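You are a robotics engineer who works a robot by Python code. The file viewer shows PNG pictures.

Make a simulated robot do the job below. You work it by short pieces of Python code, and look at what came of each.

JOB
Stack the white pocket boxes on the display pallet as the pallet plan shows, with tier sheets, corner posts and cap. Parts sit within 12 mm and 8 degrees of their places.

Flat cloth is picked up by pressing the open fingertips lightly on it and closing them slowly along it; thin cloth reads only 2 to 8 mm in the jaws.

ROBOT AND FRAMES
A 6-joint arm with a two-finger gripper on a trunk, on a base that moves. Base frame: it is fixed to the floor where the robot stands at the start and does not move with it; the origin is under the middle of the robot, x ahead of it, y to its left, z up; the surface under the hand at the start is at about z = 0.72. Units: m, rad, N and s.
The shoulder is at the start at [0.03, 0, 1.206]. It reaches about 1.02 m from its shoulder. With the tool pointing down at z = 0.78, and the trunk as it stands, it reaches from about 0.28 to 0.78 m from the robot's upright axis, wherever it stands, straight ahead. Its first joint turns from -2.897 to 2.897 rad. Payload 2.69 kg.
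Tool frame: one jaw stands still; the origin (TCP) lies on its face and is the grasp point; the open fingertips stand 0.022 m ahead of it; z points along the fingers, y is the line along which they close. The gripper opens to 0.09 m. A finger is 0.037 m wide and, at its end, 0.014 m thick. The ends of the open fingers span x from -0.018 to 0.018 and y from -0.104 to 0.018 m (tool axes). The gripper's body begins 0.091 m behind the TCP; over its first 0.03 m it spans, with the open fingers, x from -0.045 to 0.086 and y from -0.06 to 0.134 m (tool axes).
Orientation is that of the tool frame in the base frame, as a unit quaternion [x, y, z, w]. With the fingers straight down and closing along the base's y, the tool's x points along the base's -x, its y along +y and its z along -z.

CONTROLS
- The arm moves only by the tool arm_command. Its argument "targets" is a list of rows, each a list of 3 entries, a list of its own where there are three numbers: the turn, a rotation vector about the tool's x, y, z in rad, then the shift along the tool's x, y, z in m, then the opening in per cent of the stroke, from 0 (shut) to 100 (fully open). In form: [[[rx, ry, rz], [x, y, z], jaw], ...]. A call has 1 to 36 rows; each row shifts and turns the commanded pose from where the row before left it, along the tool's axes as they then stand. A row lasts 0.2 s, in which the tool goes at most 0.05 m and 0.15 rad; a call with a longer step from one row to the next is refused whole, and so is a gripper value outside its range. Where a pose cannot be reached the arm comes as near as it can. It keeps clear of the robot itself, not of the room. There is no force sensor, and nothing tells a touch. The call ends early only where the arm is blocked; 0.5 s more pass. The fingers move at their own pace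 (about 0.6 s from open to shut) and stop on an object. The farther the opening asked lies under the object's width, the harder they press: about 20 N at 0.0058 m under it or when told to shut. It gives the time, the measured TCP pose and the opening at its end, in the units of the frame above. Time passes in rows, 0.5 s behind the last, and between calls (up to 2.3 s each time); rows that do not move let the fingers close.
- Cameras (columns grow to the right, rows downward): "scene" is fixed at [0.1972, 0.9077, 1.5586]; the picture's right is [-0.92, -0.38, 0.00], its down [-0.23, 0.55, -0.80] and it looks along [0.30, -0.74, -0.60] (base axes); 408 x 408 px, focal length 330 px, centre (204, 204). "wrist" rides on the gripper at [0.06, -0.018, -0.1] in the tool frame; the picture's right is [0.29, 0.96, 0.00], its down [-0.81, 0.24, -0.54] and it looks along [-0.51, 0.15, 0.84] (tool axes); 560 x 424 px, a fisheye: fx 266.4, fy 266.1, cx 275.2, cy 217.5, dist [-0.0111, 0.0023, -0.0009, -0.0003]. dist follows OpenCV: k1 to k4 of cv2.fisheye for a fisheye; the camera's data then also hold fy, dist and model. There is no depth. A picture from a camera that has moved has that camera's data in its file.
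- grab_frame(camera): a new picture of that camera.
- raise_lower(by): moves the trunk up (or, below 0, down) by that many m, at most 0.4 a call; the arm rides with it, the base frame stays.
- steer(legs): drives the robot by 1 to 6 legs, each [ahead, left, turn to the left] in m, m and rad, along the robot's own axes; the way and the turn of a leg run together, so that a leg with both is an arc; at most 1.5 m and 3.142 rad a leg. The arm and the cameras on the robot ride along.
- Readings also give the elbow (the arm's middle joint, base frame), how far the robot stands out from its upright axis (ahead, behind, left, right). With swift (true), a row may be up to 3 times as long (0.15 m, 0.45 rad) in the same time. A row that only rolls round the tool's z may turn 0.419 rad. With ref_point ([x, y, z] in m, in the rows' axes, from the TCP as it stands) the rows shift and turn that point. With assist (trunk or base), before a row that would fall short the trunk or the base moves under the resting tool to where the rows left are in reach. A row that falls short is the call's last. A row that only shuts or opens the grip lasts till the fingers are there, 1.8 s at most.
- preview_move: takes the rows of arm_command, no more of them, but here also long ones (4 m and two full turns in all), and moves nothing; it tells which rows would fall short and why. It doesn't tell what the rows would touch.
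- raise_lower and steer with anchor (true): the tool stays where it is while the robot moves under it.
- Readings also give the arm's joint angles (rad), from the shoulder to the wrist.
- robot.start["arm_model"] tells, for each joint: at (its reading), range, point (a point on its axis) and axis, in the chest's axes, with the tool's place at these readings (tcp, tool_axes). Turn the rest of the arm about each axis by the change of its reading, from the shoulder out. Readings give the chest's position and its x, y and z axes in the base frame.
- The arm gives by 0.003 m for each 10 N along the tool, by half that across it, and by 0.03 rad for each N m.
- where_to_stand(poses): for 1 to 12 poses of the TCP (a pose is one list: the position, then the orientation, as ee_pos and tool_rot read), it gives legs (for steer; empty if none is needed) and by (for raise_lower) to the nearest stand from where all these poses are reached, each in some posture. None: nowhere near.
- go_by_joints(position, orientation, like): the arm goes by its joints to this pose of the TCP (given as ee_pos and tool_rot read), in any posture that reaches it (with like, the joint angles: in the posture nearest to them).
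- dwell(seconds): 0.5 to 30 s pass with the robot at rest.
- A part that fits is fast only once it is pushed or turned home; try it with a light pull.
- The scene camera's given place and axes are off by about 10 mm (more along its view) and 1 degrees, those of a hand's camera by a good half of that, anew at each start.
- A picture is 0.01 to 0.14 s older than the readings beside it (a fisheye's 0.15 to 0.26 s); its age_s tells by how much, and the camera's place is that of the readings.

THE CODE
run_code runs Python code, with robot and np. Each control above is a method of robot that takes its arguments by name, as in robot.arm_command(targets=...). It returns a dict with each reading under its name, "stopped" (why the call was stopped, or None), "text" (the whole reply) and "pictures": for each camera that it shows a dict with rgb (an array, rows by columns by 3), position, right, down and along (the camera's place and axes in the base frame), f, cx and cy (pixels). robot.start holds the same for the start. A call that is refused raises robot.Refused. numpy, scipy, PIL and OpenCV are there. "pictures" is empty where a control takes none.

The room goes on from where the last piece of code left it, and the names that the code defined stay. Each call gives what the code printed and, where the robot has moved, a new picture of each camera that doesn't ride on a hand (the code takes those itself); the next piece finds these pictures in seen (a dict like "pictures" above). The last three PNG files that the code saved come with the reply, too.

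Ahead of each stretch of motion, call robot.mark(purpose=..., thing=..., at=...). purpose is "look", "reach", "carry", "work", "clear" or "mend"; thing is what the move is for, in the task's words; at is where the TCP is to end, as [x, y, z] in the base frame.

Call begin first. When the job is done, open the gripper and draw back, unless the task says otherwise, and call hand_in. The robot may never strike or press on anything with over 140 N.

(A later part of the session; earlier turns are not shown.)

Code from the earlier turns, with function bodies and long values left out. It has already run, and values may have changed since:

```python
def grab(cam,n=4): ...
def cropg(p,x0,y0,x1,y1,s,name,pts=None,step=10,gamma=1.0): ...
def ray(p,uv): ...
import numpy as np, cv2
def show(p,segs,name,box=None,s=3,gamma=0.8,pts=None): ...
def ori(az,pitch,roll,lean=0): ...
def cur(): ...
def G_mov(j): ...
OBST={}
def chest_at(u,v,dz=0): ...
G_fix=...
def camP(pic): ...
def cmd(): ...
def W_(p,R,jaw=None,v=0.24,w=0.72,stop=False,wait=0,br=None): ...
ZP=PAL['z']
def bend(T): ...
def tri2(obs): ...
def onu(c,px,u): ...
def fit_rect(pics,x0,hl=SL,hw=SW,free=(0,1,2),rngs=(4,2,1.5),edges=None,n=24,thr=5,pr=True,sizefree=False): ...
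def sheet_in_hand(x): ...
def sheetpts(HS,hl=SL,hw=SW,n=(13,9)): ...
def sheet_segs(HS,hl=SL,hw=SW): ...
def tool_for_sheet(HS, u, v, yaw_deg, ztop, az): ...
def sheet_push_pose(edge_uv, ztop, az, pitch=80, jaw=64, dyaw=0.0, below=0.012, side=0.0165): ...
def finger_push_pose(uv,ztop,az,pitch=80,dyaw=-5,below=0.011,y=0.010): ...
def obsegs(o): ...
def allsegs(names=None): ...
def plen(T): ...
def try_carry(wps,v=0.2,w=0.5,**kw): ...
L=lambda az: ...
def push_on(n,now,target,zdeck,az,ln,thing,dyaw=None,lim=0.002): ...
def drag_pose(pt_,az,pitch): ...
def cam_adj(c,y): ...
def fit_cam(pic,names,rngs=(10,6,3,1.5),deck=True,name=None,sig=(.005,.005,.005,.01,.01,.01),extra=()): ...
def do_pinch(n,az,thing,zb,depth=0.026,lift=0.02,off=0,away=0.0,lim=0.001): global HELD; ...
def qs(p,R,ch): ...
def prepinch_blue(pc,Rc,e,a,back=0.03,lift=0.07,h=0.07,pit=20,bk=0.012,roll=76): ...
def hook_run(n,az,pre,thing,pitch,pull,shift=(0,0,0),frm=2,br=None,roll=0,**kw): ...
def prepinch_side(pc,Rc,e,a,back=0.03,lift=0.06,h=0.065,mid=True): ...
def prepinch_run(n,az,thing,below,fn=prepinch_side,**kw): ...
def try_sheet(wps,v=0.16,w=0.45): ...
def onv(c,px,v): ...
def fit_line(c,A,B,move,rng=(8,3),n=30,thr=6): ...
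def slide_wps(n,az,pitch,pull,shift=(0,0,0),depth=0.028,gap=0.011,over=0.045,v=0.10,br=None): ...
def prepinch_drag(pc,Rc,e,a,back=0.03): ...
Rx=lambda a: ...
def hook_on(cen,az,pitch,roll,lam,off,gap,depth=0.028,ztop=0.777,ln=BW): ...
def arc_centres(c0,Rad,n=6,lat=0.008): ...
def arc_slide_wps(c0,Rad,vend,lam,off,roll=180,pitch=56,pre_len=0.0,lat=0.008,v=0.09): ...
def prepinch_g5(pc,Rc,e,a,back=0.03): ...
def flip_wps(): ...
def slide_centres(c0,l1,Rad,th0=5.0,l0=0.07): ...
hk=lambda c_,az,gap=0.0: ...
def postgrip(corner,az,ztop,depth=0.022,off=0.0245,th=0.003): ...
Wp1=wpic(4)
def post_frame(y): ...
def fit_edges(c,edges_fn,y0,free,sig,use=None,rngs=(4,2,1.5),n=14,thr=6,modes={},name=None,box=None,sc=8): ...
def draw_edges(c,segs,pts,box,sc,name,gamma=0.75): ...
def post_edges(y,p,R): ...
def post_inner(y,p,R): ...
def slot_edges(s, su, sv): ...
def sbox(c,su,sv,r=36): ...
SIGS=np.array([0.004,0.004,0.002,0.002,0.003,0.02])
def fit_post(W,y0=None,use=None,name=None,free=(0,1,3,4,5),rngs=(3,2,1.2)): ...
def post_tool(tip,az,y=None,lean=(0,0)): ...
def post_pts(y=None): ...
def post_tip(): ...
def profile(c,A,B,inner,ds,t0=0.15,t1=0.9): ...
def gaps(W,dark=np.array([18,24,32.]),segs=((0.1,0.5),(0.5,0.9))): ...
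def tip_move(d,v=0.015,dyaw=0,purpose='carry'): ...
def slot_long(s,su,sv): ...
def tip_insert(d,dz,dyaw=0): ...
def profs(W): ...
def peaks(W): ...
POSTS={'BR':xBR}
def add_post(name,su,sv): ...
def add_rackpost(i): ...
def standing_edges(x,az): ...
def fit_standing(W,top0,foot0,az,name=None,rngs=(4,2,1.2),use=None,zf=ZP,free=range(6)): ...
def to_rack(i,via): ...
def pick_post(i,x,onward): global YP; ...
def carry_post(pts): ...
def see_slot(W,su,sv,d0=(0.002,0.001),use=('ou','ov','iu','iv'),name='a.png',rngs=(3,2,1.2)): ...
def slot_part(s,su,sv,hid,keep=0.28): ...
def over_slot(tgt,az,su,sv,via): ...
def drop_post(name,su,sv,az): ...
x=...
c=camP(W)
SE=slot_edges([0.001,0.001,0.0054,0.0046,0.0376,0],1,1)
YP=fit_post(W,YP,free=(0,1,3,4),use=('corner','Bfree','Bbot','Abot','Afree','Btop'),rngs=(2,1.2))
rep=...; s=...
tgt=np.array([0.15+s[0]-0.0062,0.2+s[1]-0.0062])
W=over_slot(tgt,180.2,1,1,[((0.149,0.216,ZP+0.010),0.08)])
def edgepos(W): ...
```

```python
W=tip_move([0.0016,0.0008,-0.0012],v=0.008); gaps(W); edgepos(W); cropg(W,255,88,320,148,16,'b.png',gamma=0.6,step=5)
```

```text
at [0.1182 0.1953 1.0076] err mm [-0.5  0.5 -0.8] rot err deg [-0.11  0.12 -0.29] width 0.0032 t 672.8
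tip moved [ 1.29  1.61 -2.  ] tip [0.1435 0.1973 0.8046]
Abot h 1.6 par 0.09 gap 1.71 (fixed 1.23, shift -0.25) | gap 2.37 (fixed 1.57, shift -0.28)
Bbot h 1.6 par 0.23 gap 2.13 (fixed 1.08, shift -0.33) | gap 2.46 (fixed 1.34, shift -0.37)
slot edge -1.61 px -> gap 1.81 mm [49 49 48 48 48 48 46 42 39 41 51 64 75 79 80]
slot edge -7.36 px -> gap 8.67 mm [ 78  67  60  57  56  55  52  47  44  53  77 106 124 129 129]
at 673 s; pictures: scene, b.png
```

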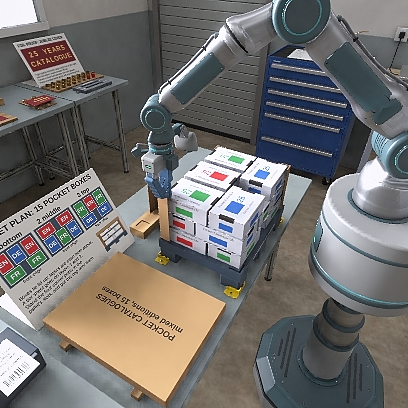

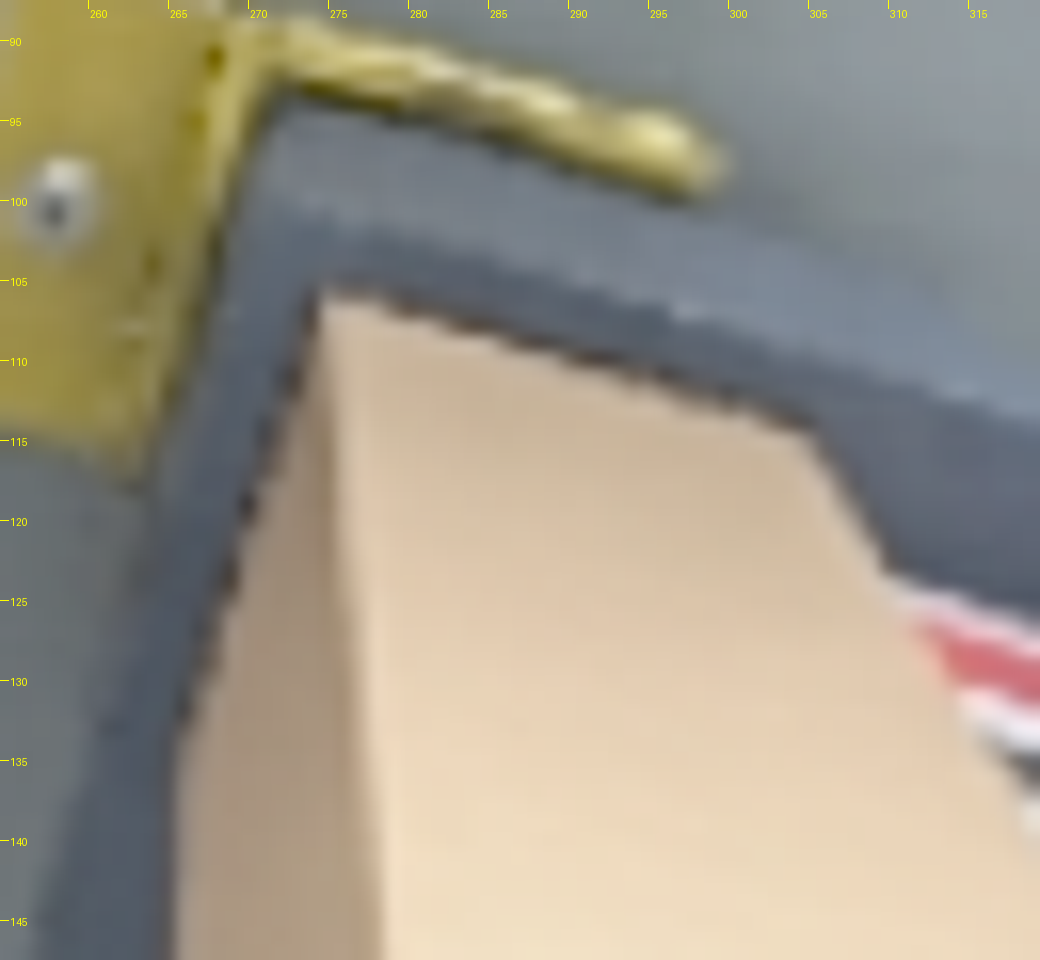

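```python
z0=cur()[0][2]; W=tip_insert([0.0,0.0001,-0.0002],z0-0.0002-1.0030); gaps(W); cropg(W,255,88,320,148,16,'b.png',gamma=0.6,step=5)
yy=fit_post(W,YP,free=(0,1,3,4),use=('corner','Bfree','Afree','Btop'),rngs=(2,1.2))
```

```text
at [0.1187 0.1945 1.003 ] err mm [-0.2 -0.6  0. ] rot err deg [-0.11  0.12 -0.29] width 0.0032 t 675.1
tip moved [-0.62 -0.24 -5.2 ] tip [0.1436 0.1964 0.7999] tcp [0.1188 0.1945 1.003 ]
Abot h -3.1 par -0.19 gap 1.48 (fixed 0.39, shift -0.36) | gap 1.77 (fixed 0.73, shift -0.36)
Bbot h -3.1 par -0.47 gap 2.93 (fixed 2.45, shift -0.25) | gap 2.88 (fixed 2.28, shift -0.25)
post top [25.6169 -2.3072  2.    ] rot [1.4  0.14 0.  ] tip [ 26.1   -7.21 202.94] {'corner': (14, -0.2), 'Bfree': (13, 0.08), 'Afree': (14, 0.07), 'Btop': (14, 0.03)}
at 676 s; pictures: scene, b.png
```

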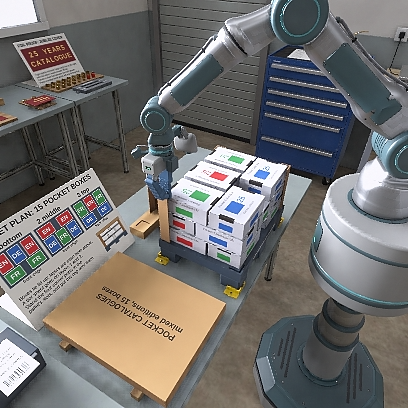

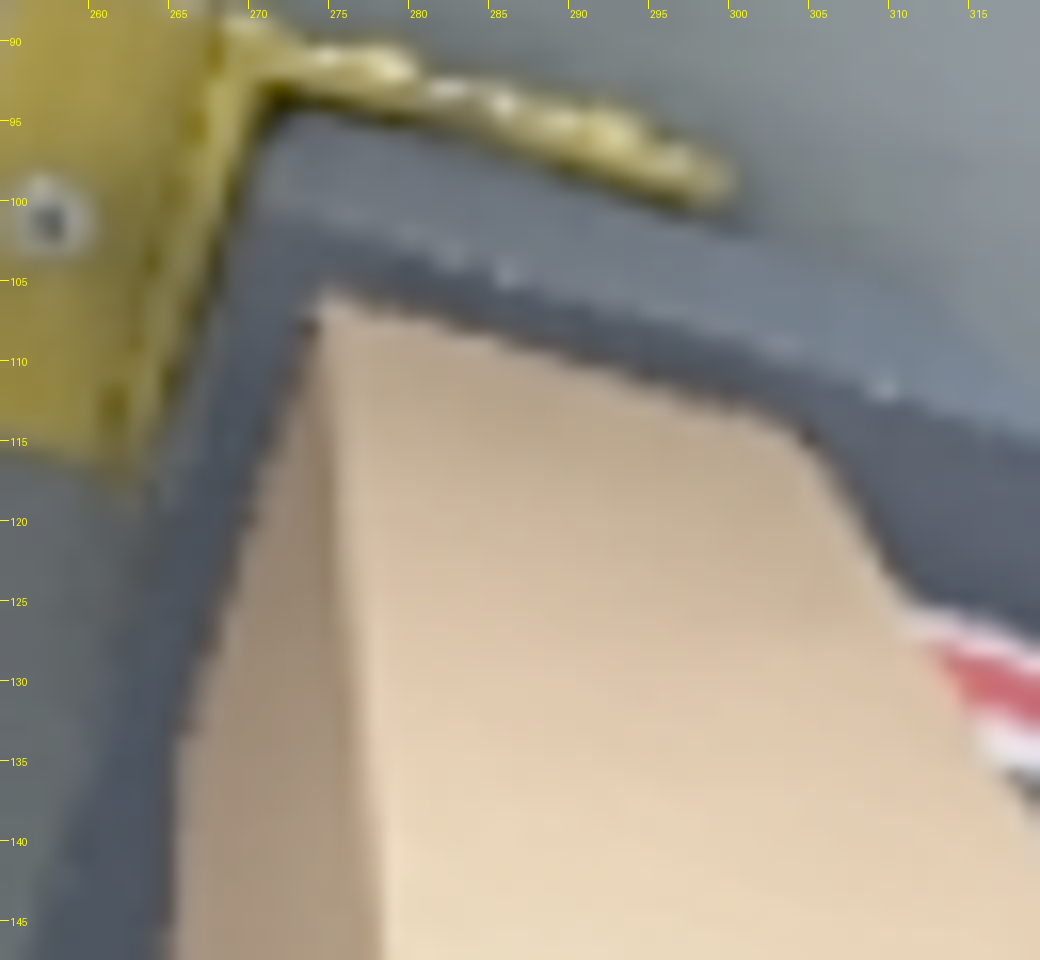

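```python
W=drop_post('BL',1,1,180)
```

```text
at [0.1186 0.1942 1.003 ] err mm [-0.3 -0.4 -0.5] rot err deg [-0.09 -0.22 -0.06] width 0.0069 t 677.3
top [0.1421 0.1938 0.9747] foot [0.1447 0.1966] yaw 0.37 {'Bfree': (13, 0.02), 'Afree': (14, -0.0), 'Btop': (14, 0.36), 'Btop2': (14, -0.38), 'Bbot': (14, -0.01), 'Abot': (12, 0.04)}
at 678 s; pictures: scene, a.png, b.png
```

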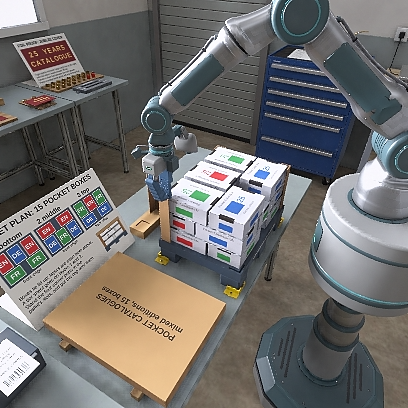

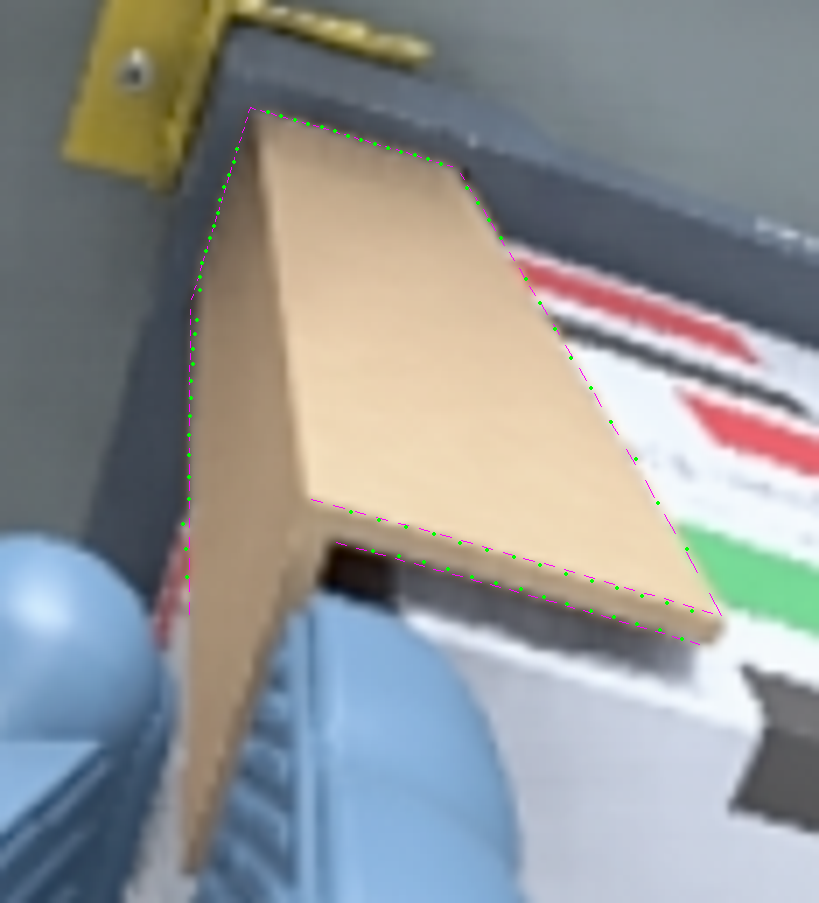

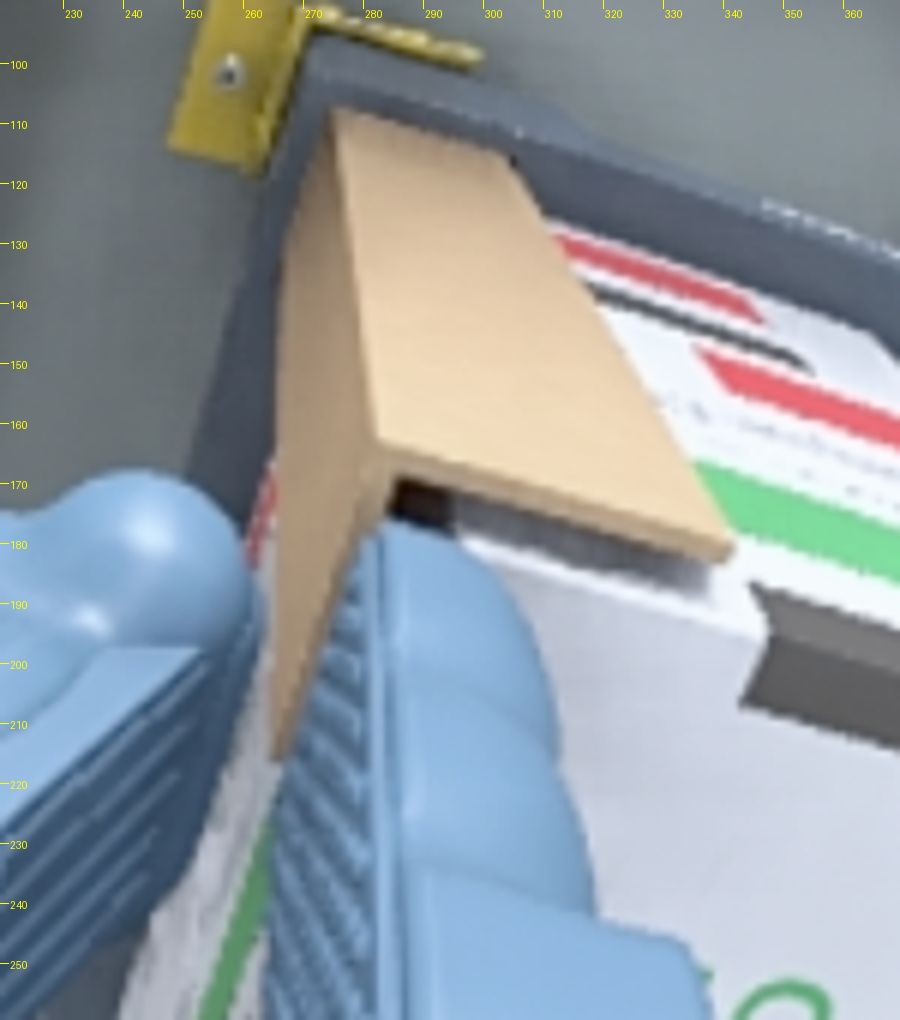

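```python
pc,Rc=cmd()
W,x=to_rack(1,[W_(pc+[0.001,0.0,0.02],Rc,v=0.1),W_(np.array([0.18,0.14,1.03]),ori(150,90,0),16),W_(np.array([0.255,0.07,1.0]),ori(105,90,0),16)])
```

```text
rows 17 unreachable rows [] limit margins [2.6  0.92 0.89 2.84 0.93 0.27] max dq/row [0.03 0.05 0.08 0.01 0.03 0.12] q end [ 0.02  1.14  0.93  0.    1.07 -1.46]
  near: fix-rp1a 9mm@16, fix-rp1b 12mm@16, mov-rp1a 17mm@16, mov-rp1b 19mm@16, fix-g1 20mm@2
at [0.2917 0.0481 0.9584] err mm [0.3 0.1 0.1] rot err deg [-0.1   0.24 -0.12] width 0.0156 t 681.7
top [0.2991 0.0229 0.9283] foot [0.2997 0.0222] yaw 0.09 {'corner': (14, 0.17), 'Bfree': (14, -0.28), 'Afree': (14, 0.05), 'Btop': (14, 0.25), 'Btop2': (14, -0.34), 'Bbot': (14, -0.03)}
at 682 s; pictures: scene, a.png
```

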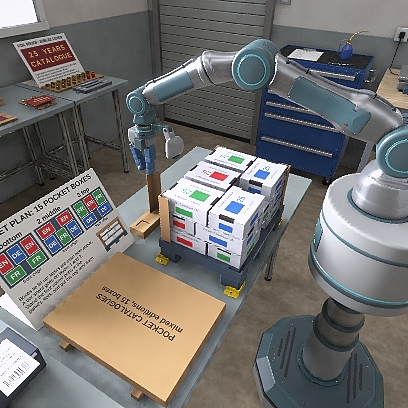

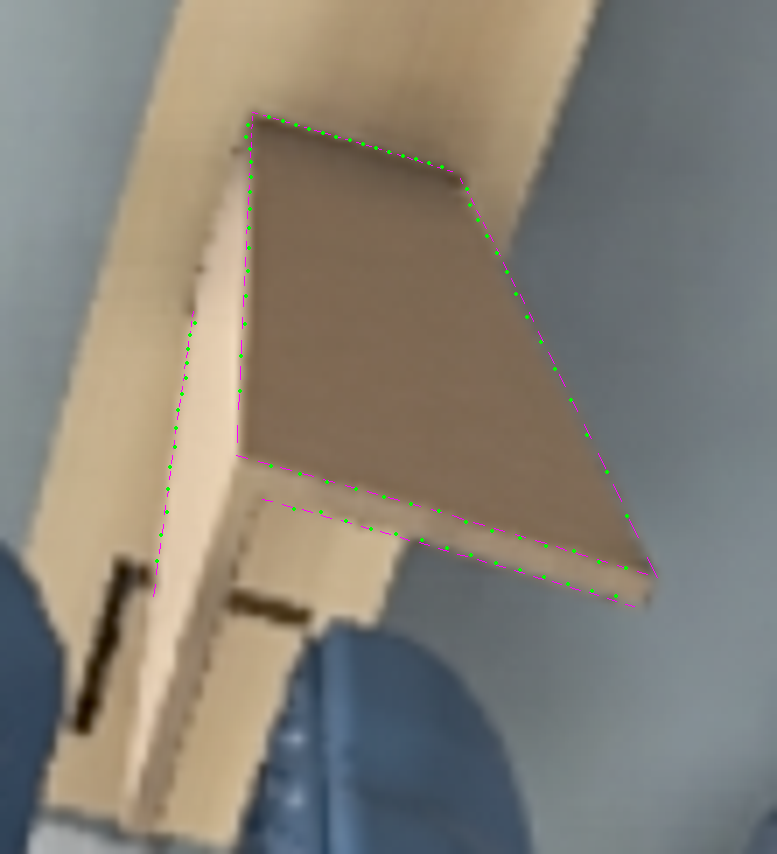

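```python
W=pick_post(1,x,[((0.283,0.04,0.80),88,0.12),((0.228,0.14,0.825),56,0.2),((0.185,0.238,0.83),12,0.2),((0.08,0.258,0.83),-35,0.2),((-0.04,0.258,0.826),-80,0.18),((-0.08,0.253,0.821),-90,0.1),((-0.09,0.25,0.82),-90,0.04)])
c=camP(W); SE=slot_edges([0.001,0.002,0.0054,0.0046,0.0376,0],-1,1); draw_edges(c,list(SE.values()),[],(180,100,290,200),9,'b.png'); print(post_tip())
```

```text
rows 42 unreachable rows [] limit margins [2.35 0.86 0.39 2.84 0.87 0.78] max dq/row [0.04 0.05 0.09 0.01 0.05 0.18] q end [-0.51  0.42  2.17 -0.02  0.53  2.22]
  near: 
at [0.2958 0.0492 0.9312] err mm [-0.6  0.1  0.9] rot err deg [ 0.08  0.09 -0.12] width 0.0029 t 685.1
width 0.0029 [0.2958 0.0492 0.9312]
at [-0.0891  0.2251  1.0231] err mm [-1.7  1.3  0.2] rot err deg [0.09 0.19 0.17] width 0.0034 t 692.0
post top [25.8281 -2.3559  2.    ] rot [ 1.3  -0.07 -0.07] tip [ 25.56  -6.9  202.95] {'corner': (14, 0.01), 'Bfree': (13, 0.11), 'Bbot': (14, 0.03), 'Abot': (14, -0.0), 'Afree': (14, -0.03), 'Btop': (14, -0.23), 'Btop2': (14, 0.17)}
[-0.0915  0.2517  0.82  ]
at 693 s; pictures: scene, a.png, b.png
```

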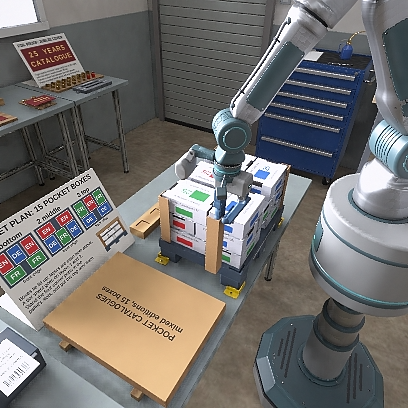

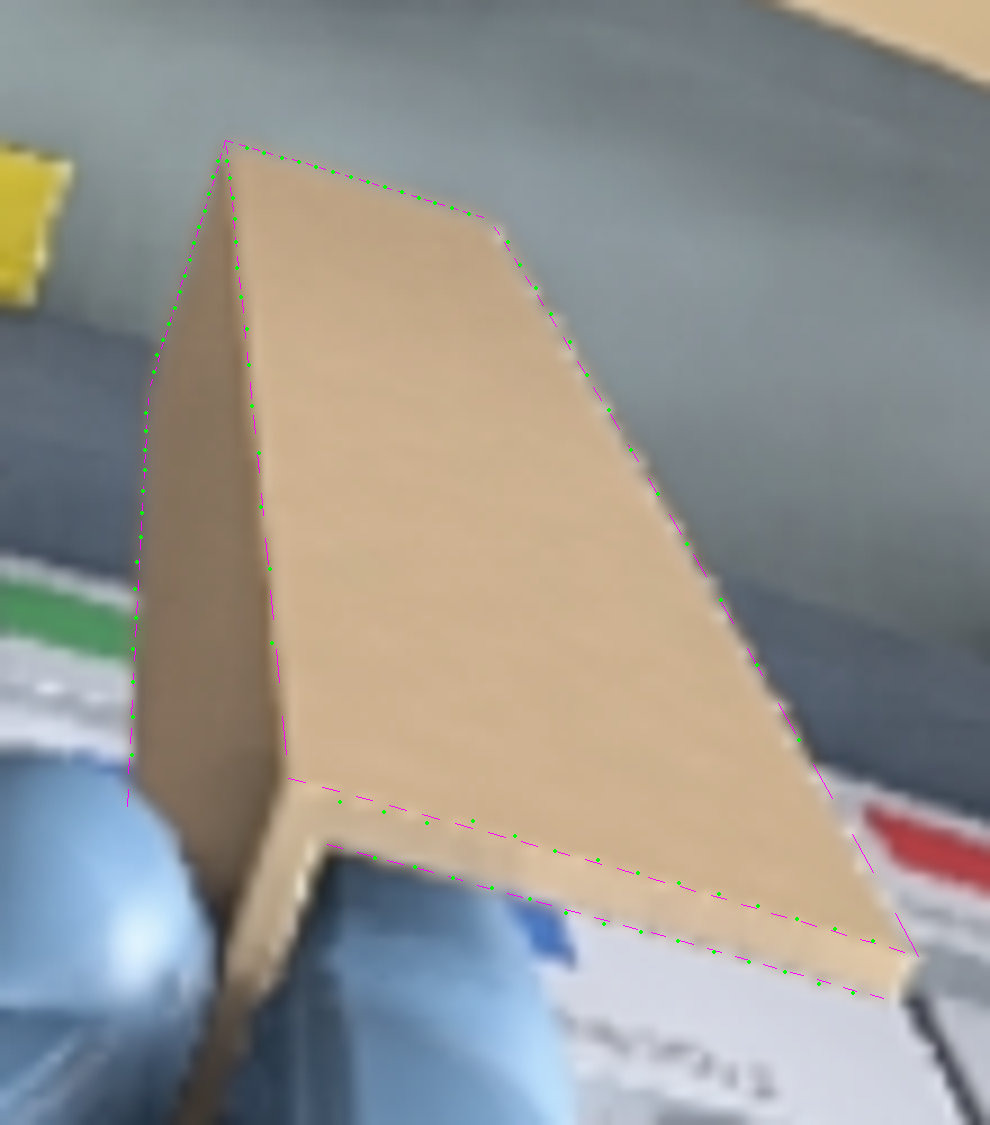

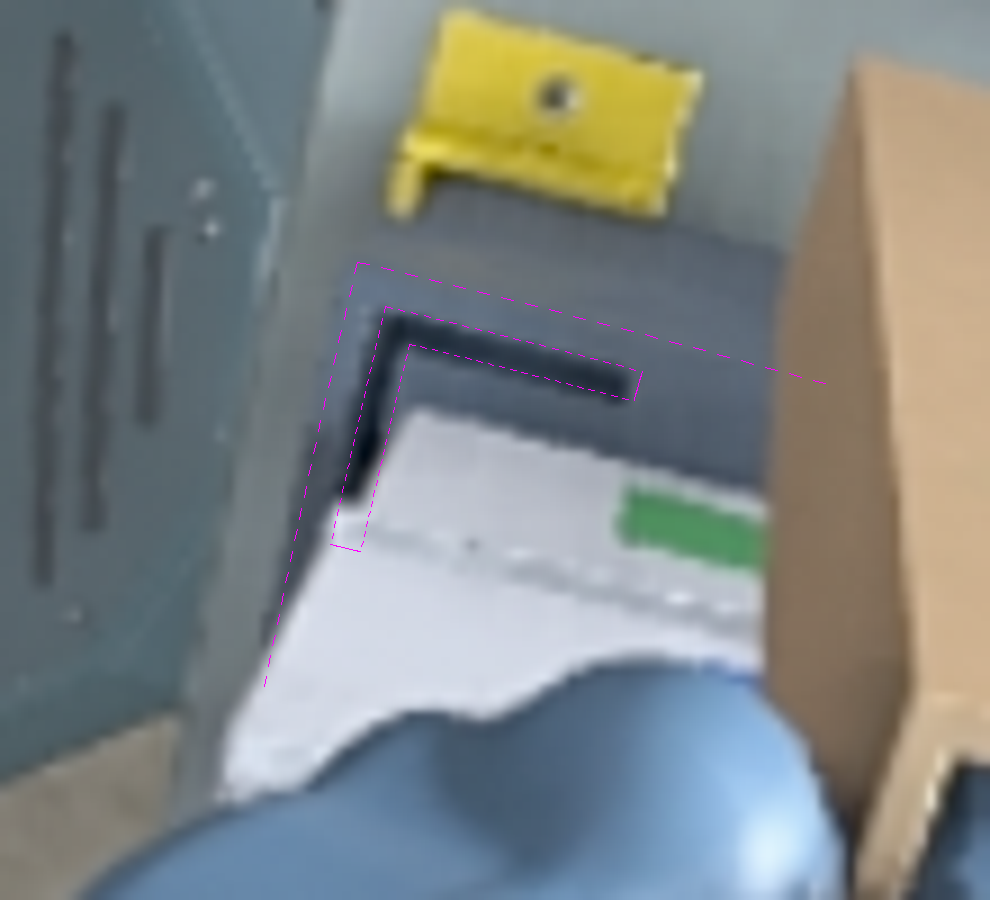

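```python
W_cap1=W
s,rep=fit_edges(c,lambda s:slot_part(s,-1,1,'v',keep=0.55),[0.0002,0.0018,0.0054,0.0046,0.0376,0.003],(0,1,5),SIGS[[0,1,5]],use=('ou','ov','iu','iv','eu'),rngs=(1.5,1.2),n=12,thr=3,name='a.png',box=(208,120,263,168),sc=18); print(s[:2]*1000,np.degrees(s[5]).round(2),rep)
tgt=np.array([-0.15+s[0]+0.0062,0.2+s[1]-0.0062]); print(tgt)
W=over_slot(tgt,-89.8,-1,1,[((-0.138,0.243,ZP+0.014),0.1),((-0.153,0.222,ZP+0.011),0.08),((-0.149,0.205,ZP+0.008),0.06)]); edgepos(W)
```

```text
[-0.2701  1.1242] 0.31 {'ou': (12, -0.13), 'ov': (12, -0.04), 'iu': (12, 0.16), 'iv': (11, -0.03), 'eu': (12, 0.06)}
[-0.1441  0.1949]
rows 12 unreachable rows [] limit margins [2.3  1.64 0.16 2.84 1.48 0.72] max dq/row [0.02 0.02 0.05 0.01 0.02 0.03] q end [-0.47  0.33  2.4  -0.03  0.39  2.2 ]
  near: held-b4 3mm@11, held-pallet 4mm@11, held-shA 4mm@11, held-g4 5mm@11, held-shB 5mm@11, held-b2 6mm@11, fix-b2 11mm@11, mov-b2 19mm@11
at [-0.1418  0.1696  1.01  ] err mm [-0.1  0.5 -0.1] rot err deg [-0.25  0.07  0.16] width 0.0034 t 695.0
tip [-0.1448  0.1943  0.8072] tcp [-0.1423  0.1692  1.0103]
Abot h 3.6 par 0.22 gap 1.04 (fixed 0.49, shift -0.38) | gap 1.83 (fixed 0.99, shift -0.50)
Bbot h 3.6 par 0.54 gap 1.24 (fixed 1.03, shift -0.21) | gap 1.10 (fixed 0.86, shift -0.22)
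pallet edge from post face, mm [np.float64(-7.36), np.float64(-8.91)]
slot edge -1.58 px -> gap 1.64 mm [56 53 51 51 52 51 49 45 41 43 51 62 69 72 72]
slot edge -2.01 px -> gap 1.88 mm [ 81  80  80  80  79  73  60  46  45  63  88 107 116 118 116]
at 696 s; pictures: scene, a.png, b.png
```

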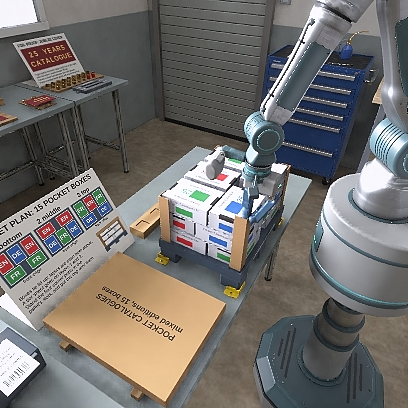

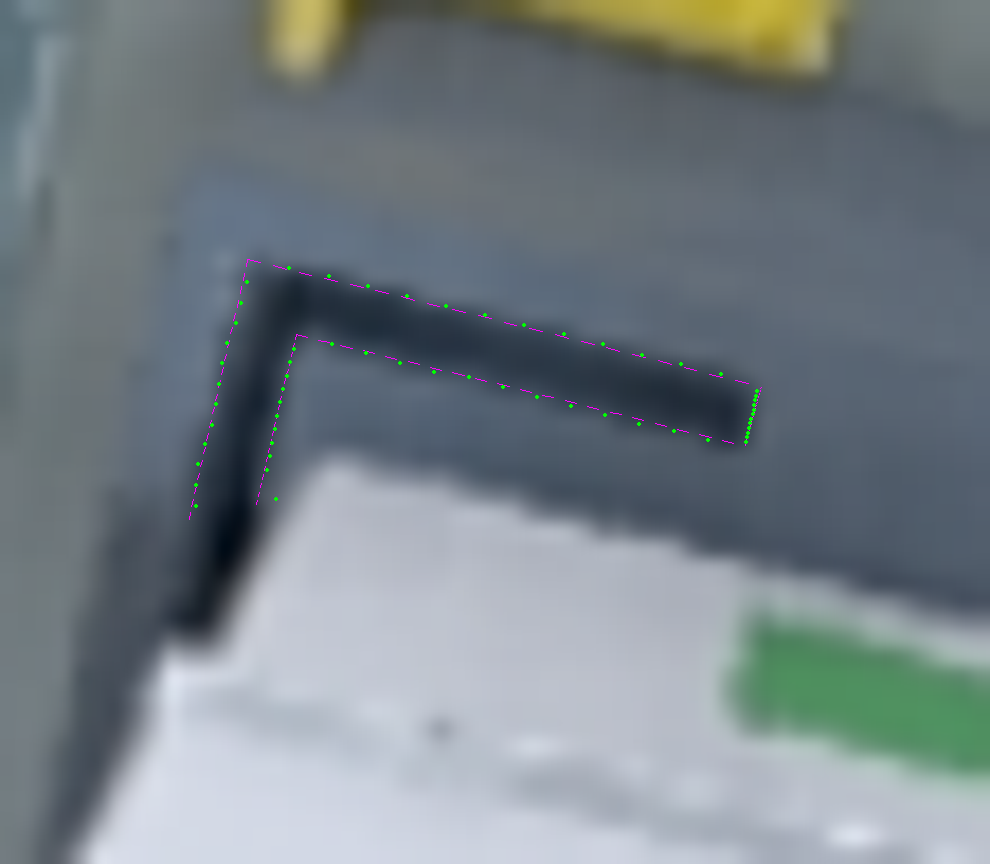

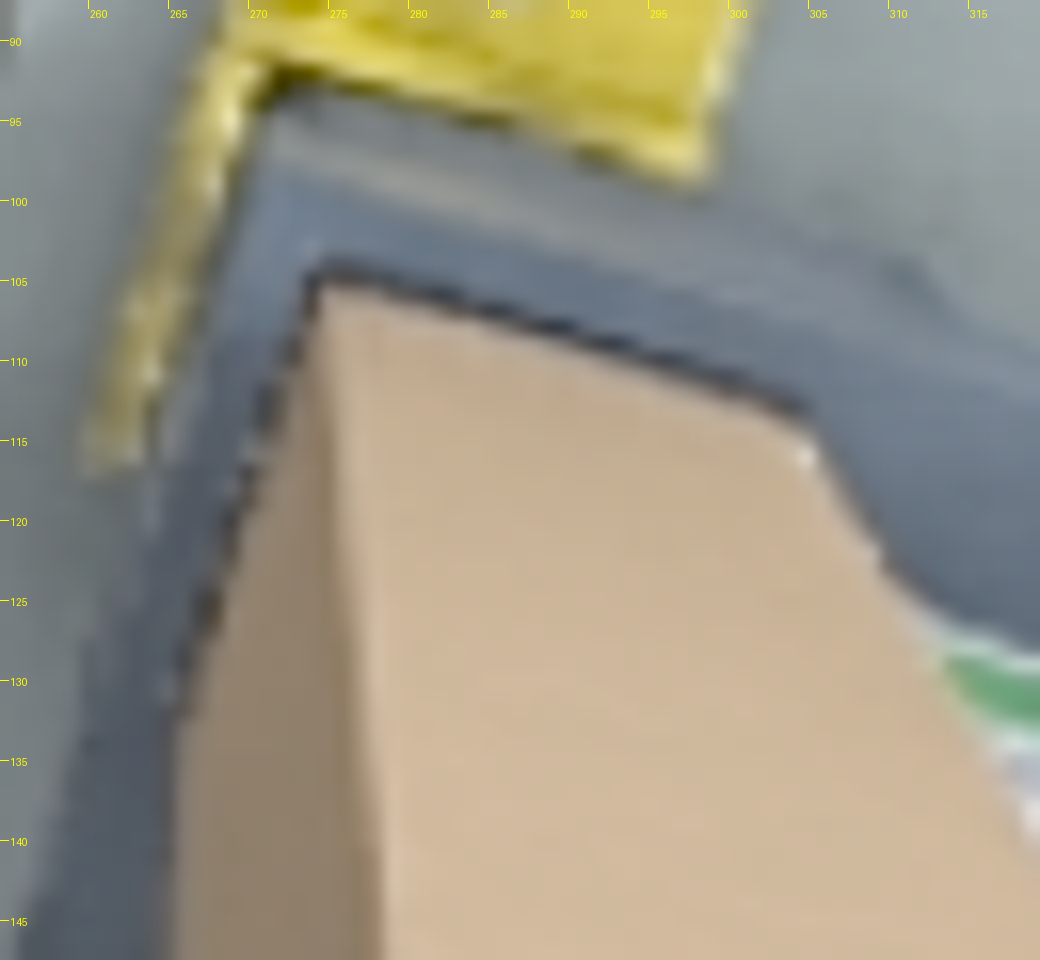

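```python
z0=cur()[0][2]; W=tip_insert([0.0,0.0005,-0.0005],z0-0.0005-1.0030); gaps(W); cropg(W,255,88,320,148,16,'b.png',gamma=0.6,step=5)
```

```text
at [-0.1394  0.1693  1.0033] err mm [ 2.9 -0.4  0.3] rot err deg [-0.25  0.07  0.16] width 0.0034 t 697.2
tip moved [ 2.61 -0.1  -6.92] tip [-0.1422  0.1942  0.8003] tcp [-0.1395  0.1693  1.0034]
Abot h -2.6 par -0.16 gap 3.07 (fixed 2.12, shift -0.54) | gap 3.74 (fixed 2.43, shift -0.71)
Bbot h -2.6 par -0.38 gap 1.56 (fixed 1.38, shift -0.15) | gap 1.72 (fixed 1.47, shift -0.18)
at 698 s; pictures: scene, b.png
```

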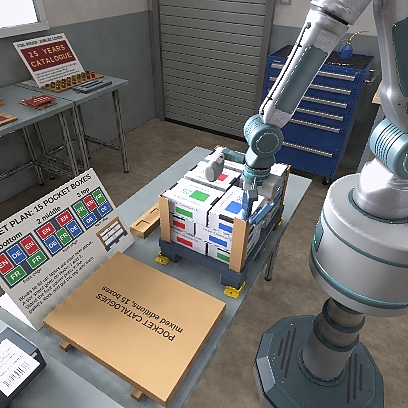

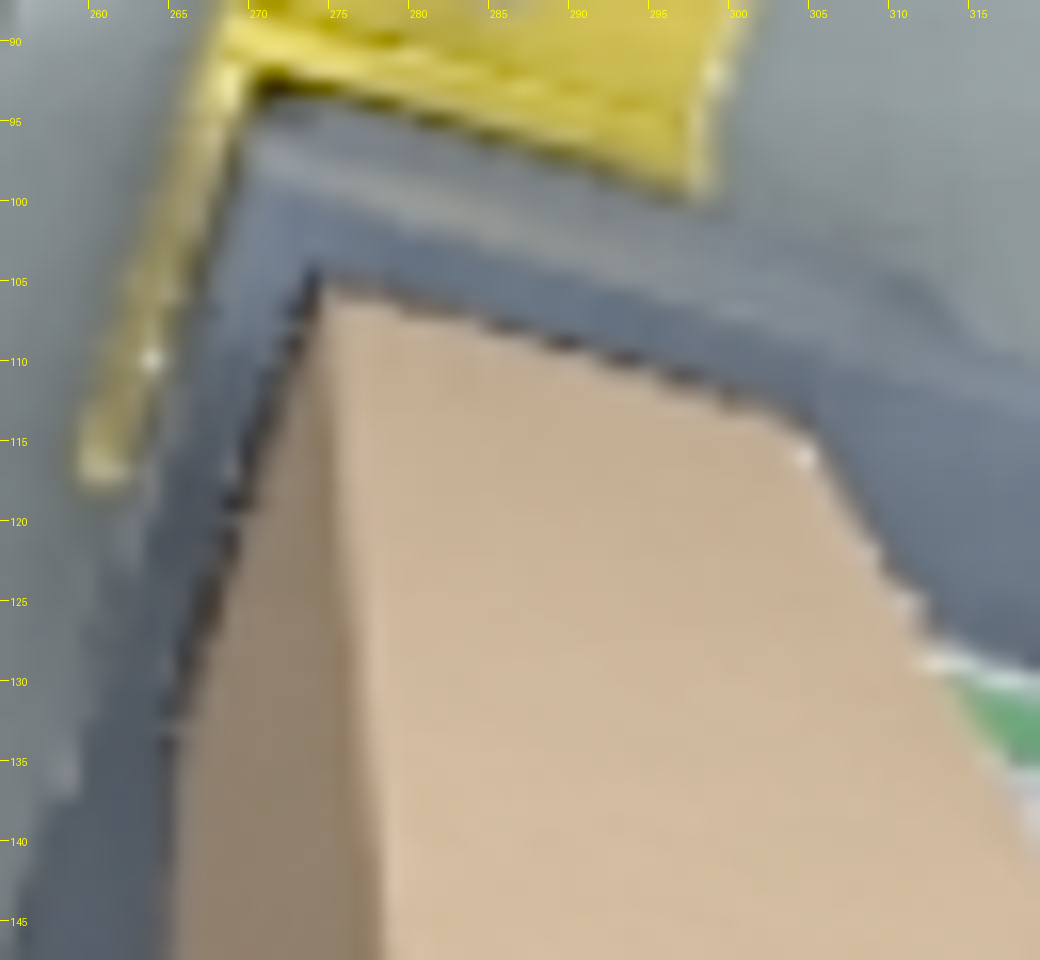

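```python
W=drop_post('FL',-1,1,-90); S=grab('scene',6); show(S,[],'s.png')
```

```text
at [-0.1393  0.1693  1.003 ] err mm [ 0.4  0.5 -1.1] rot err deg [-0.25  0.07  0.08] width 0.009 t 699.3
top [-0.1421  0.1946  0.9765] foot [-0.143   0.1957] yaw -0.45 {'Bfree': (13, -0.01), 'Afree': (13, 0.14), 'Btop': (12, 0.38), 'Btop2': (14, -0.1), 'Bbot': (14, -0.04), 'Abot': (11, 0.34)}
at 700 s; pictures: scene, a.png, b.png, s.png
```

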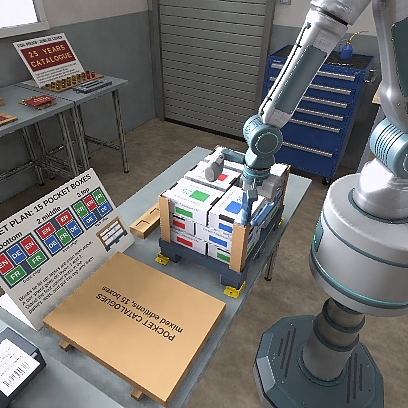

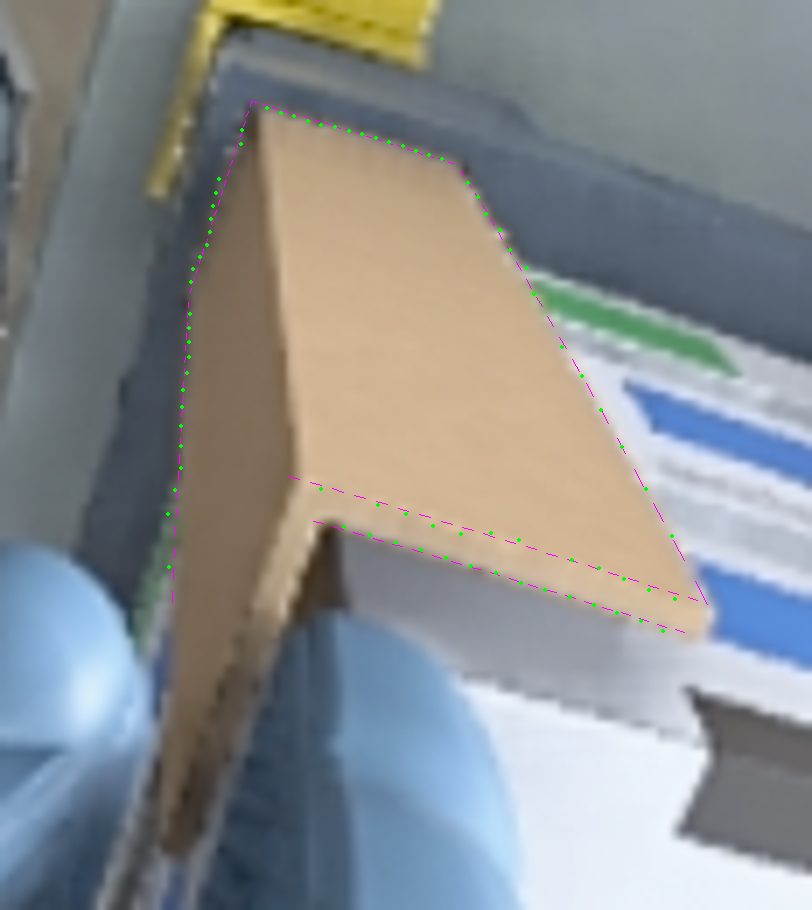

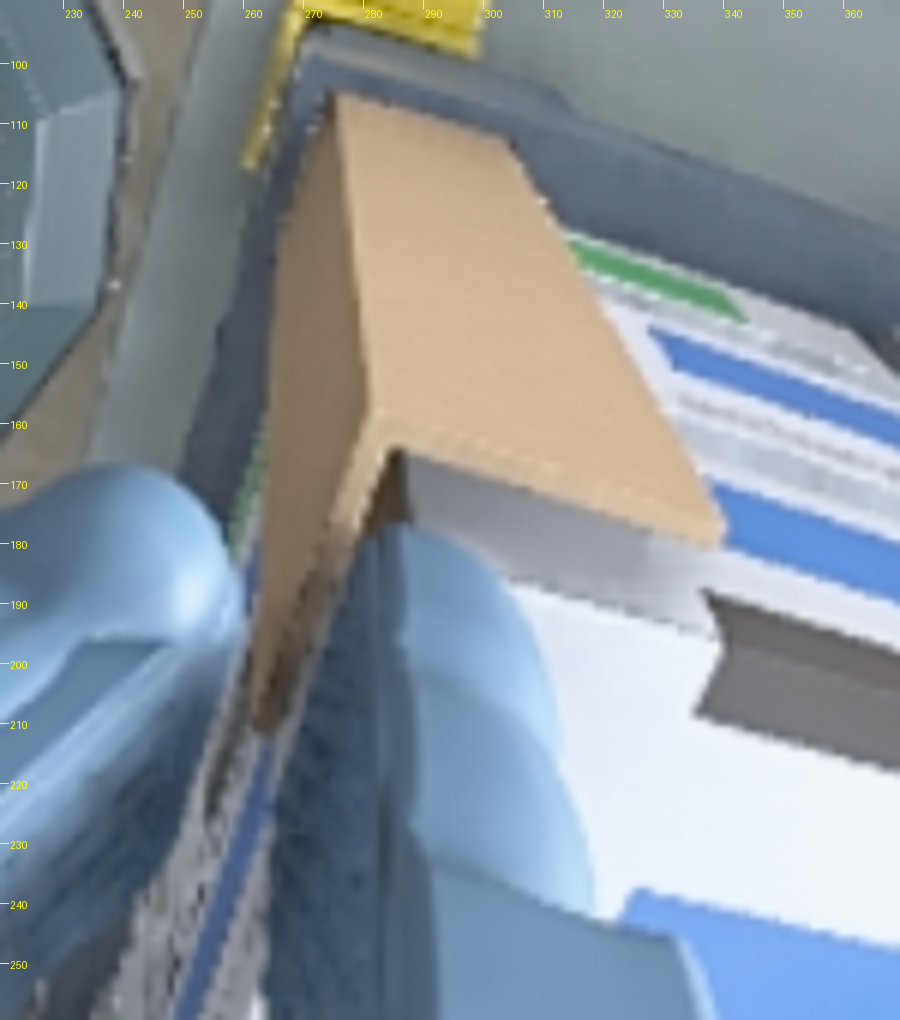

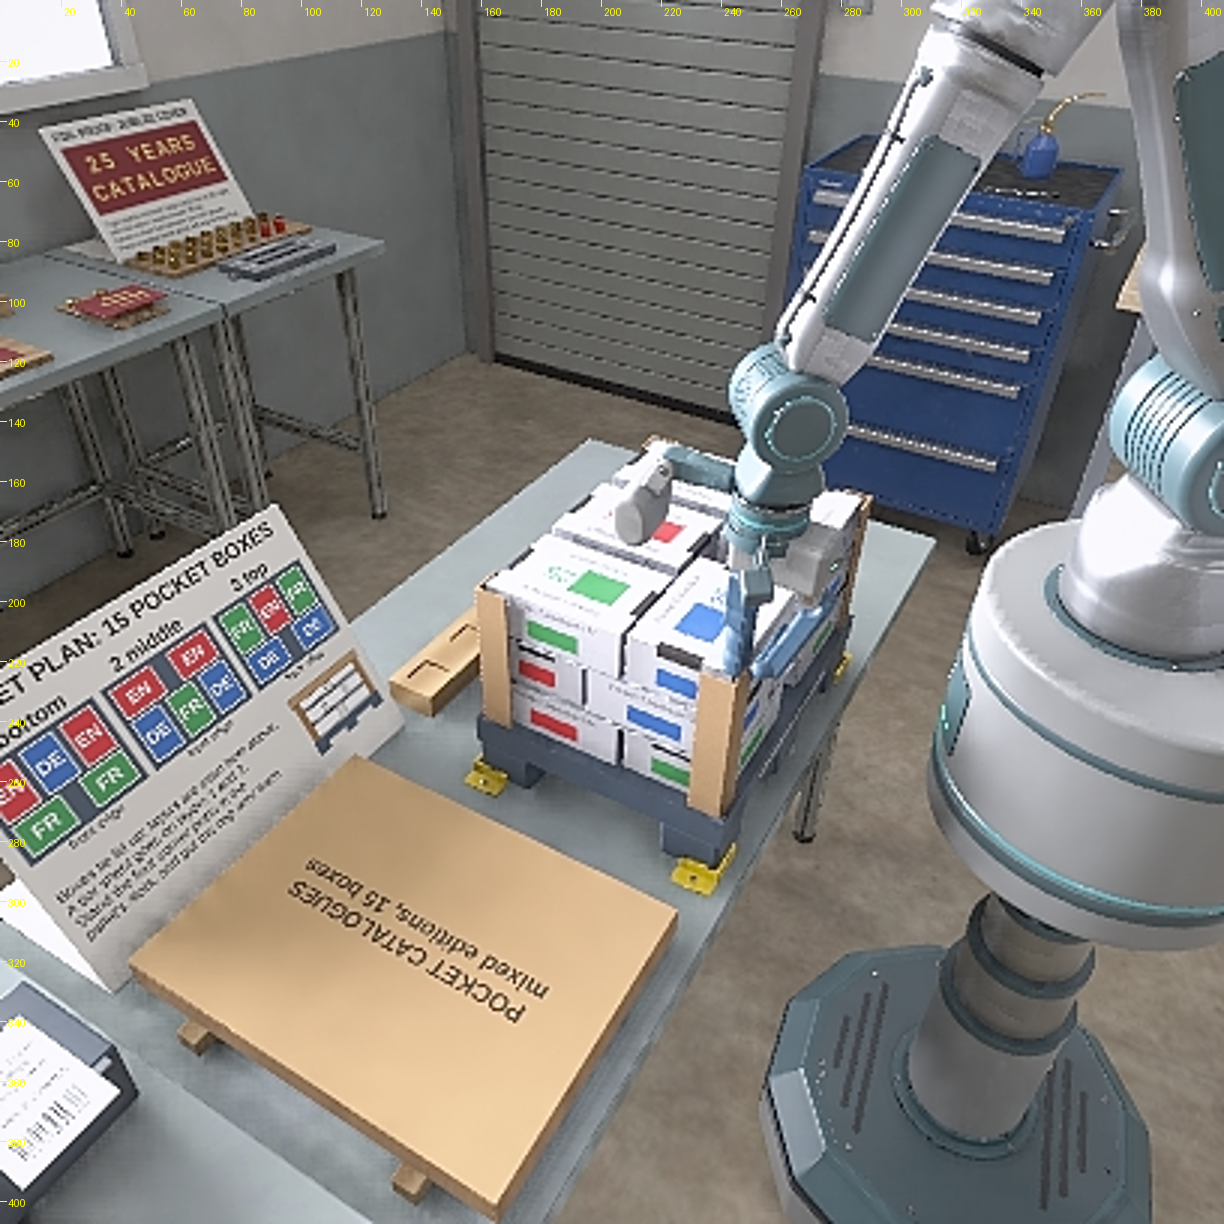

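```python
print({k:v[:3] for k,v in POSTS.items()})
for k in ('cap','bat1','bat2','table','sign0','sign1','sign2','sign3'): print(k,OBST[k])
print(OBST.keys())
for j in (30,38,45,50): G=G_mov(j); print(j,[(round(z,3),np.round([G[np.abs(G[:,2]-z)<0.006][:,1].min(),G[np.abs(G[:,2]-z)<0.006][:,1].max()],3).tolist()) for z in (0.016,0.005,-0.01,-0.025,-0.04) if (np.abs(G[:,2]-z)<0.006).any()],G[:,2].max().round(4))
print([(z,G_fix[np.abs(G_fix[:,2]-z)<0.006][:,1].max()) for z in (0.02,0.005,-0.01,-0.025,-0.04,-0.06) if (np.abs(G_fix[:,2]-z)<0.006).any()])
for bu in (-0.42,-0.52,-0.62):
    for bv in (-0.04,0.05,0.12,0.2,0.3):
        ch=chest_at(bu,bv); a=qs([-0.145,0.444,0.74],ori(0,0,-90),ch); b=qs([0,0.21,0.95],ori(-90,0,-90),ch); b2=qs([0,0.26,0.95],ori(-90,0,-90),ch)
        print(bu,bv,'pick',a[:1],'place',b[:1],b2[:1])
```

```text
{'BR': array([ 0.1435, -0.1908,  0.9765]), 'FR': array([-0.1414, -0.1921,  0.9761]), 'BL': array([0.1421, 0.1938, 0.9747]), 'FL': array([-0.1421,  0.1946,  0.9765])}
cap (array([0.0548, 0.4441, 0.757 ]), 0.0, array([0.2012, 0.1518, 0.017 ]))
bat1 (array([-0.0675,  0.442 ,  0.7305]), 0.0, array([0.0125, 0.168 , 0.0105]))
bat2 (array([0.1635, 0.442 , 0.7305]), 0.0, array([0.0135, 0.168 , 0.0105]))
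table (array([0.142 , 0.0388, 0.705 ]), 0.0, array([0.313 , 0.6113, 0.0155]))
sign0 (array([0.351, 0.395, 0.76 ]), 0.0, array([0.089, 0.21 , 0.04 ]))
sign1 (array([0.3675, 0.395 , 0.84  ]), 0.0, array([0.0725, 0.21  , 0.04  ]))
sign2 (array([0.385, 0.395, 0.92 ]), 0.0, array([0.055, 0.21 , 0.04 ]))
sign3 (array([0.4025, 0.395 , 1.01  ]), 0.0, array([0.0375, 0.21  , 0.05  ]))
dict_keys(['table', 'table2', 'pallet', 'rack', 'cap', 'printer', 'bat1', 'bat2', 'shA', 'shB', 'sign0', 'sign1', 'sign2', 'sign3', 'postBRa', 'postBRb', 'postFRa', 'postFRb', 'postBLa', 'postBLb', 'postFLa', 'postFLb'])
30 [(0.016, [-0.056, -0.031]), (0.005, [-0.056, -0.032]), (-0.01, [-0.033, -0.033]), (-0.025, [-0.04, -0.035]), (-0.04, [-0.061, -0.061])] 0.0247
38 [(0.016, [-0.057, -0.037]), (0.005, [-0.062, -0.038]), (-0.01, [-0.062, -0.039]), (-0.025, [-0.044, -0.04]), (-0.04, [-0.064, -0.064])] 0.0247
45 [(0.016, [-0.063, -0.044]), (0.005, [-0.068, -0.044]), (-0.01, [-0.067, -0.044]), (-0.025, [-0.066, -0.043]), (-0.04, [-0.067, -0.067])] 0.0243
50 [(0.016, [-0.067, -0.048]), (0.005, [-0.072, -0.048]), (-0.01, [-0.07, -0.047]), (-0.025, [-0.068, -0.046]), (-0.04, [-0.068, -0.068])] 0.0238
[(0.02, np.float64(0.012)), (0.005, np.float64(0.018)), (-0.01, np.float64(0.018)), (-0.025, np.float64(0.03)), (-0.04, np.float64(0.03)), (-0.06, np.float64(0.03))]
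-0.42 -0.04 pick [[-1.43, 1.72, 1.31, -1.59, 1.57, 1.46]] place [[-0.77, 1.35, 1.29, -0.75, 1.95, 1.23]] []
-0.42 0.05 pick [[-1.43, 1.7, 1.58, -1.59, 1.57, 1.7]] place [[-0.66, 1.26, 1.56, -0.81, 1.79, 1.34]] [[-0.72, 1.3, 1.42, -0.77, 1.88, 1.28]]
-0.42 0.12 pick [[-1.43, 1.72, 1.74, -1.59, 1.58, 1.89]] place [[-0.57, 1.22, 1.73, -0.89, 1.69, 1.42]] [[-0.64, 1.25, 1.61, -0.83, 1.76, 1.36]]
-0.42 0.2 pick [[-1.42, 1.78, 1.88, -1.6, 1.58, 2.09]] place [[-0.43, 1.19, 1.87, -1.02, 1.61, 1.5]] [[-0.52, 1.21, 1.79, -0.94, 1.66, 1.45]]
-0.42 0.3 pick [[-1.4, 1.9, 2.01, -1.61, 1.6, 2.34]] place [[-0.22, 1.18, 2.0, -1.22, 1.56, 1.6]] [[-0.33, 1.18, 1.95, -1.12, 1.58, 1.56]]
-0.52 -0.04 pick [[-1.23, 1.73, 1.27, -1.79, 1.54, 1.43]] place [] []
-0.52 0.05 pick [[-1.18, 1.7, 1.54, -1.84, 1.59, 1.66]] place [[-0.55, 1.36, 1.25, -0.97, 1.89, 1.14]] [[-0.61, 1.42, 1.09, -0.94, 1.98, 1.07]]
-0.52 0.12 pick [[-1.12, 1.71, 1.7, -1.89, 1.65, 1.83]] place [[-0.46, 1.3, 1.43, -1.03, 1.79, 1.22]] [[-0.53, 1.34, 1.31, -0.98, 1.86, 1.17]]
-0.52 0.2 pick [[-1.02, 1.76, 1.85, -1.96, 1.75, 2.0]] place [[-0.33, 1.26, 1.59, -1.13, 1.7, 1.3]] [[-0.41, 1.28, 1.5, -1.06, 1.75, 1.25]]
-0.52 0.3 pick [[-0.79, 1.85, 1.97, -2.12, 1.97, 2.14]] place [[-0.16, 1.22, 1.71, -1.3, 1.63, 1.37]] [[-0.25, 1.24, 1.66, -1.21, 1.66, 1.34]]
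-0.62 -0.04 pick [[-1.04, 1.75, 1.14, -1.97, 1.47, 1.35]] place [] []
-0.62 0.05 pick [[-0.96, 1.7, 1.43, -2.06, 1.56, 1.57]] place [[-0.46, 1.55, 0.76, -1.15, 1.99, 0.83]] []
-0.62 0.12 pick [[-0.87, 1.7, 1.6, -2.14, 1.65, 1.7]] place [[-0.38, 1.45, 1.02, -1.17, 1.87, 0.96]] [[-0.44, 1.52, 0.85, -1.15, 1.95, 0.88]]
-0.62 0.2 pick [[-0.73, 1.72, 1.74, -2.26, 1.78, 1.82]] place [[-0.27, 1.38, 1.2, -1.24, 1.77, 1.04]] [[-0.34, 1.42, 1.1, -1.19, 1.83, 0.99]]
-0.62 0.3 pick [[-0.46, 1.77, 1.87, -2.5, 1.97, 1.86]] place [[-0.11, 1.33, 1.35, -1.36, 1.67, 1.11]] [[-0.19, 1.35, 1.28, -1.29, 1.72, 1.08]]
at 700 s; pictures: none, as the robot has not moved
```

```python
c=camP(Wp1); print(type(c['ee']),c['ee'])
cropg(Wp1,250,165,380,400,5,'a.png',gamma=0.7)
p,R=cur(); c=camP(W)
for px in [(287,177.5),(296,180),(304,187),(310,198),(312.5,211),(311.5,217),(316,228),(318.5,241),(332,245),(336,255),(338.5,272),(338,282),(345,300),(353,330),(363,365)]:
    o,dv=ray(c,np.array(px,float)); o=R.T@(o-p); dv=R.T@np.ravel(dv); out=[]
    for xx in (0.0185,0.012): t=(xx-o[0])/dv[0]; out.append(((o+dv*t)[1:]*1000).round(1))
    print(px,out)
```

```text
<class 'tuple'> (array([ 0.7283, -0.1212,  0.979 ]), array([-0.663,  0.749,  0.001, -0.001]))
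(287, 177.5) [array([ 3.2, 19.3]), array([ 5.9, 34.7])]
(296, 180) [array([ 8.2, 19.4]), array([11.5, 34.8])]
(304, 187) [array([12.2, 13.4]), array([15.9, 28.1])]
(310, 198) [array([14.2,  2.9]), array([18.2, 16.3])]
(312.5, 211) [array([14. , -9.1]), array([18. ,  2.9])]
(311.5, 217) [array([ 12.9, -14.4]), array([16.7, -3.1])]
(316, 228) [array([ 14., -22.]), array([ 17.9, -11.6])]
(318.5, 241) [array([ 13.9, -30.5]), array([ 17.8, -21.1])]
(332, 245) [array([ 19.4, -31. ]), array([ 24. , -21.7])]
(336, 255) [array([ 20. , -36.6]), array([ 24.7, -28. ])]
(338.5, 272) [array([ 19.3, -45.6]), array([ 23.9, -38.1])]
(338, 282) [array([ 18.2, -50.5]), array([ 22.6, -43.6])]
(345, 300) [array([ 19.2, -57.9]), array([ 23.8, -51.9])]
(353, 330) [array([ 19.7, -69. ]), array([ 24.3, -64.3])]
(363, 365) [array([ 20.5, -80.2]), array([ 25.3, -76.8])]
at 700 s; pictures: a.png
```

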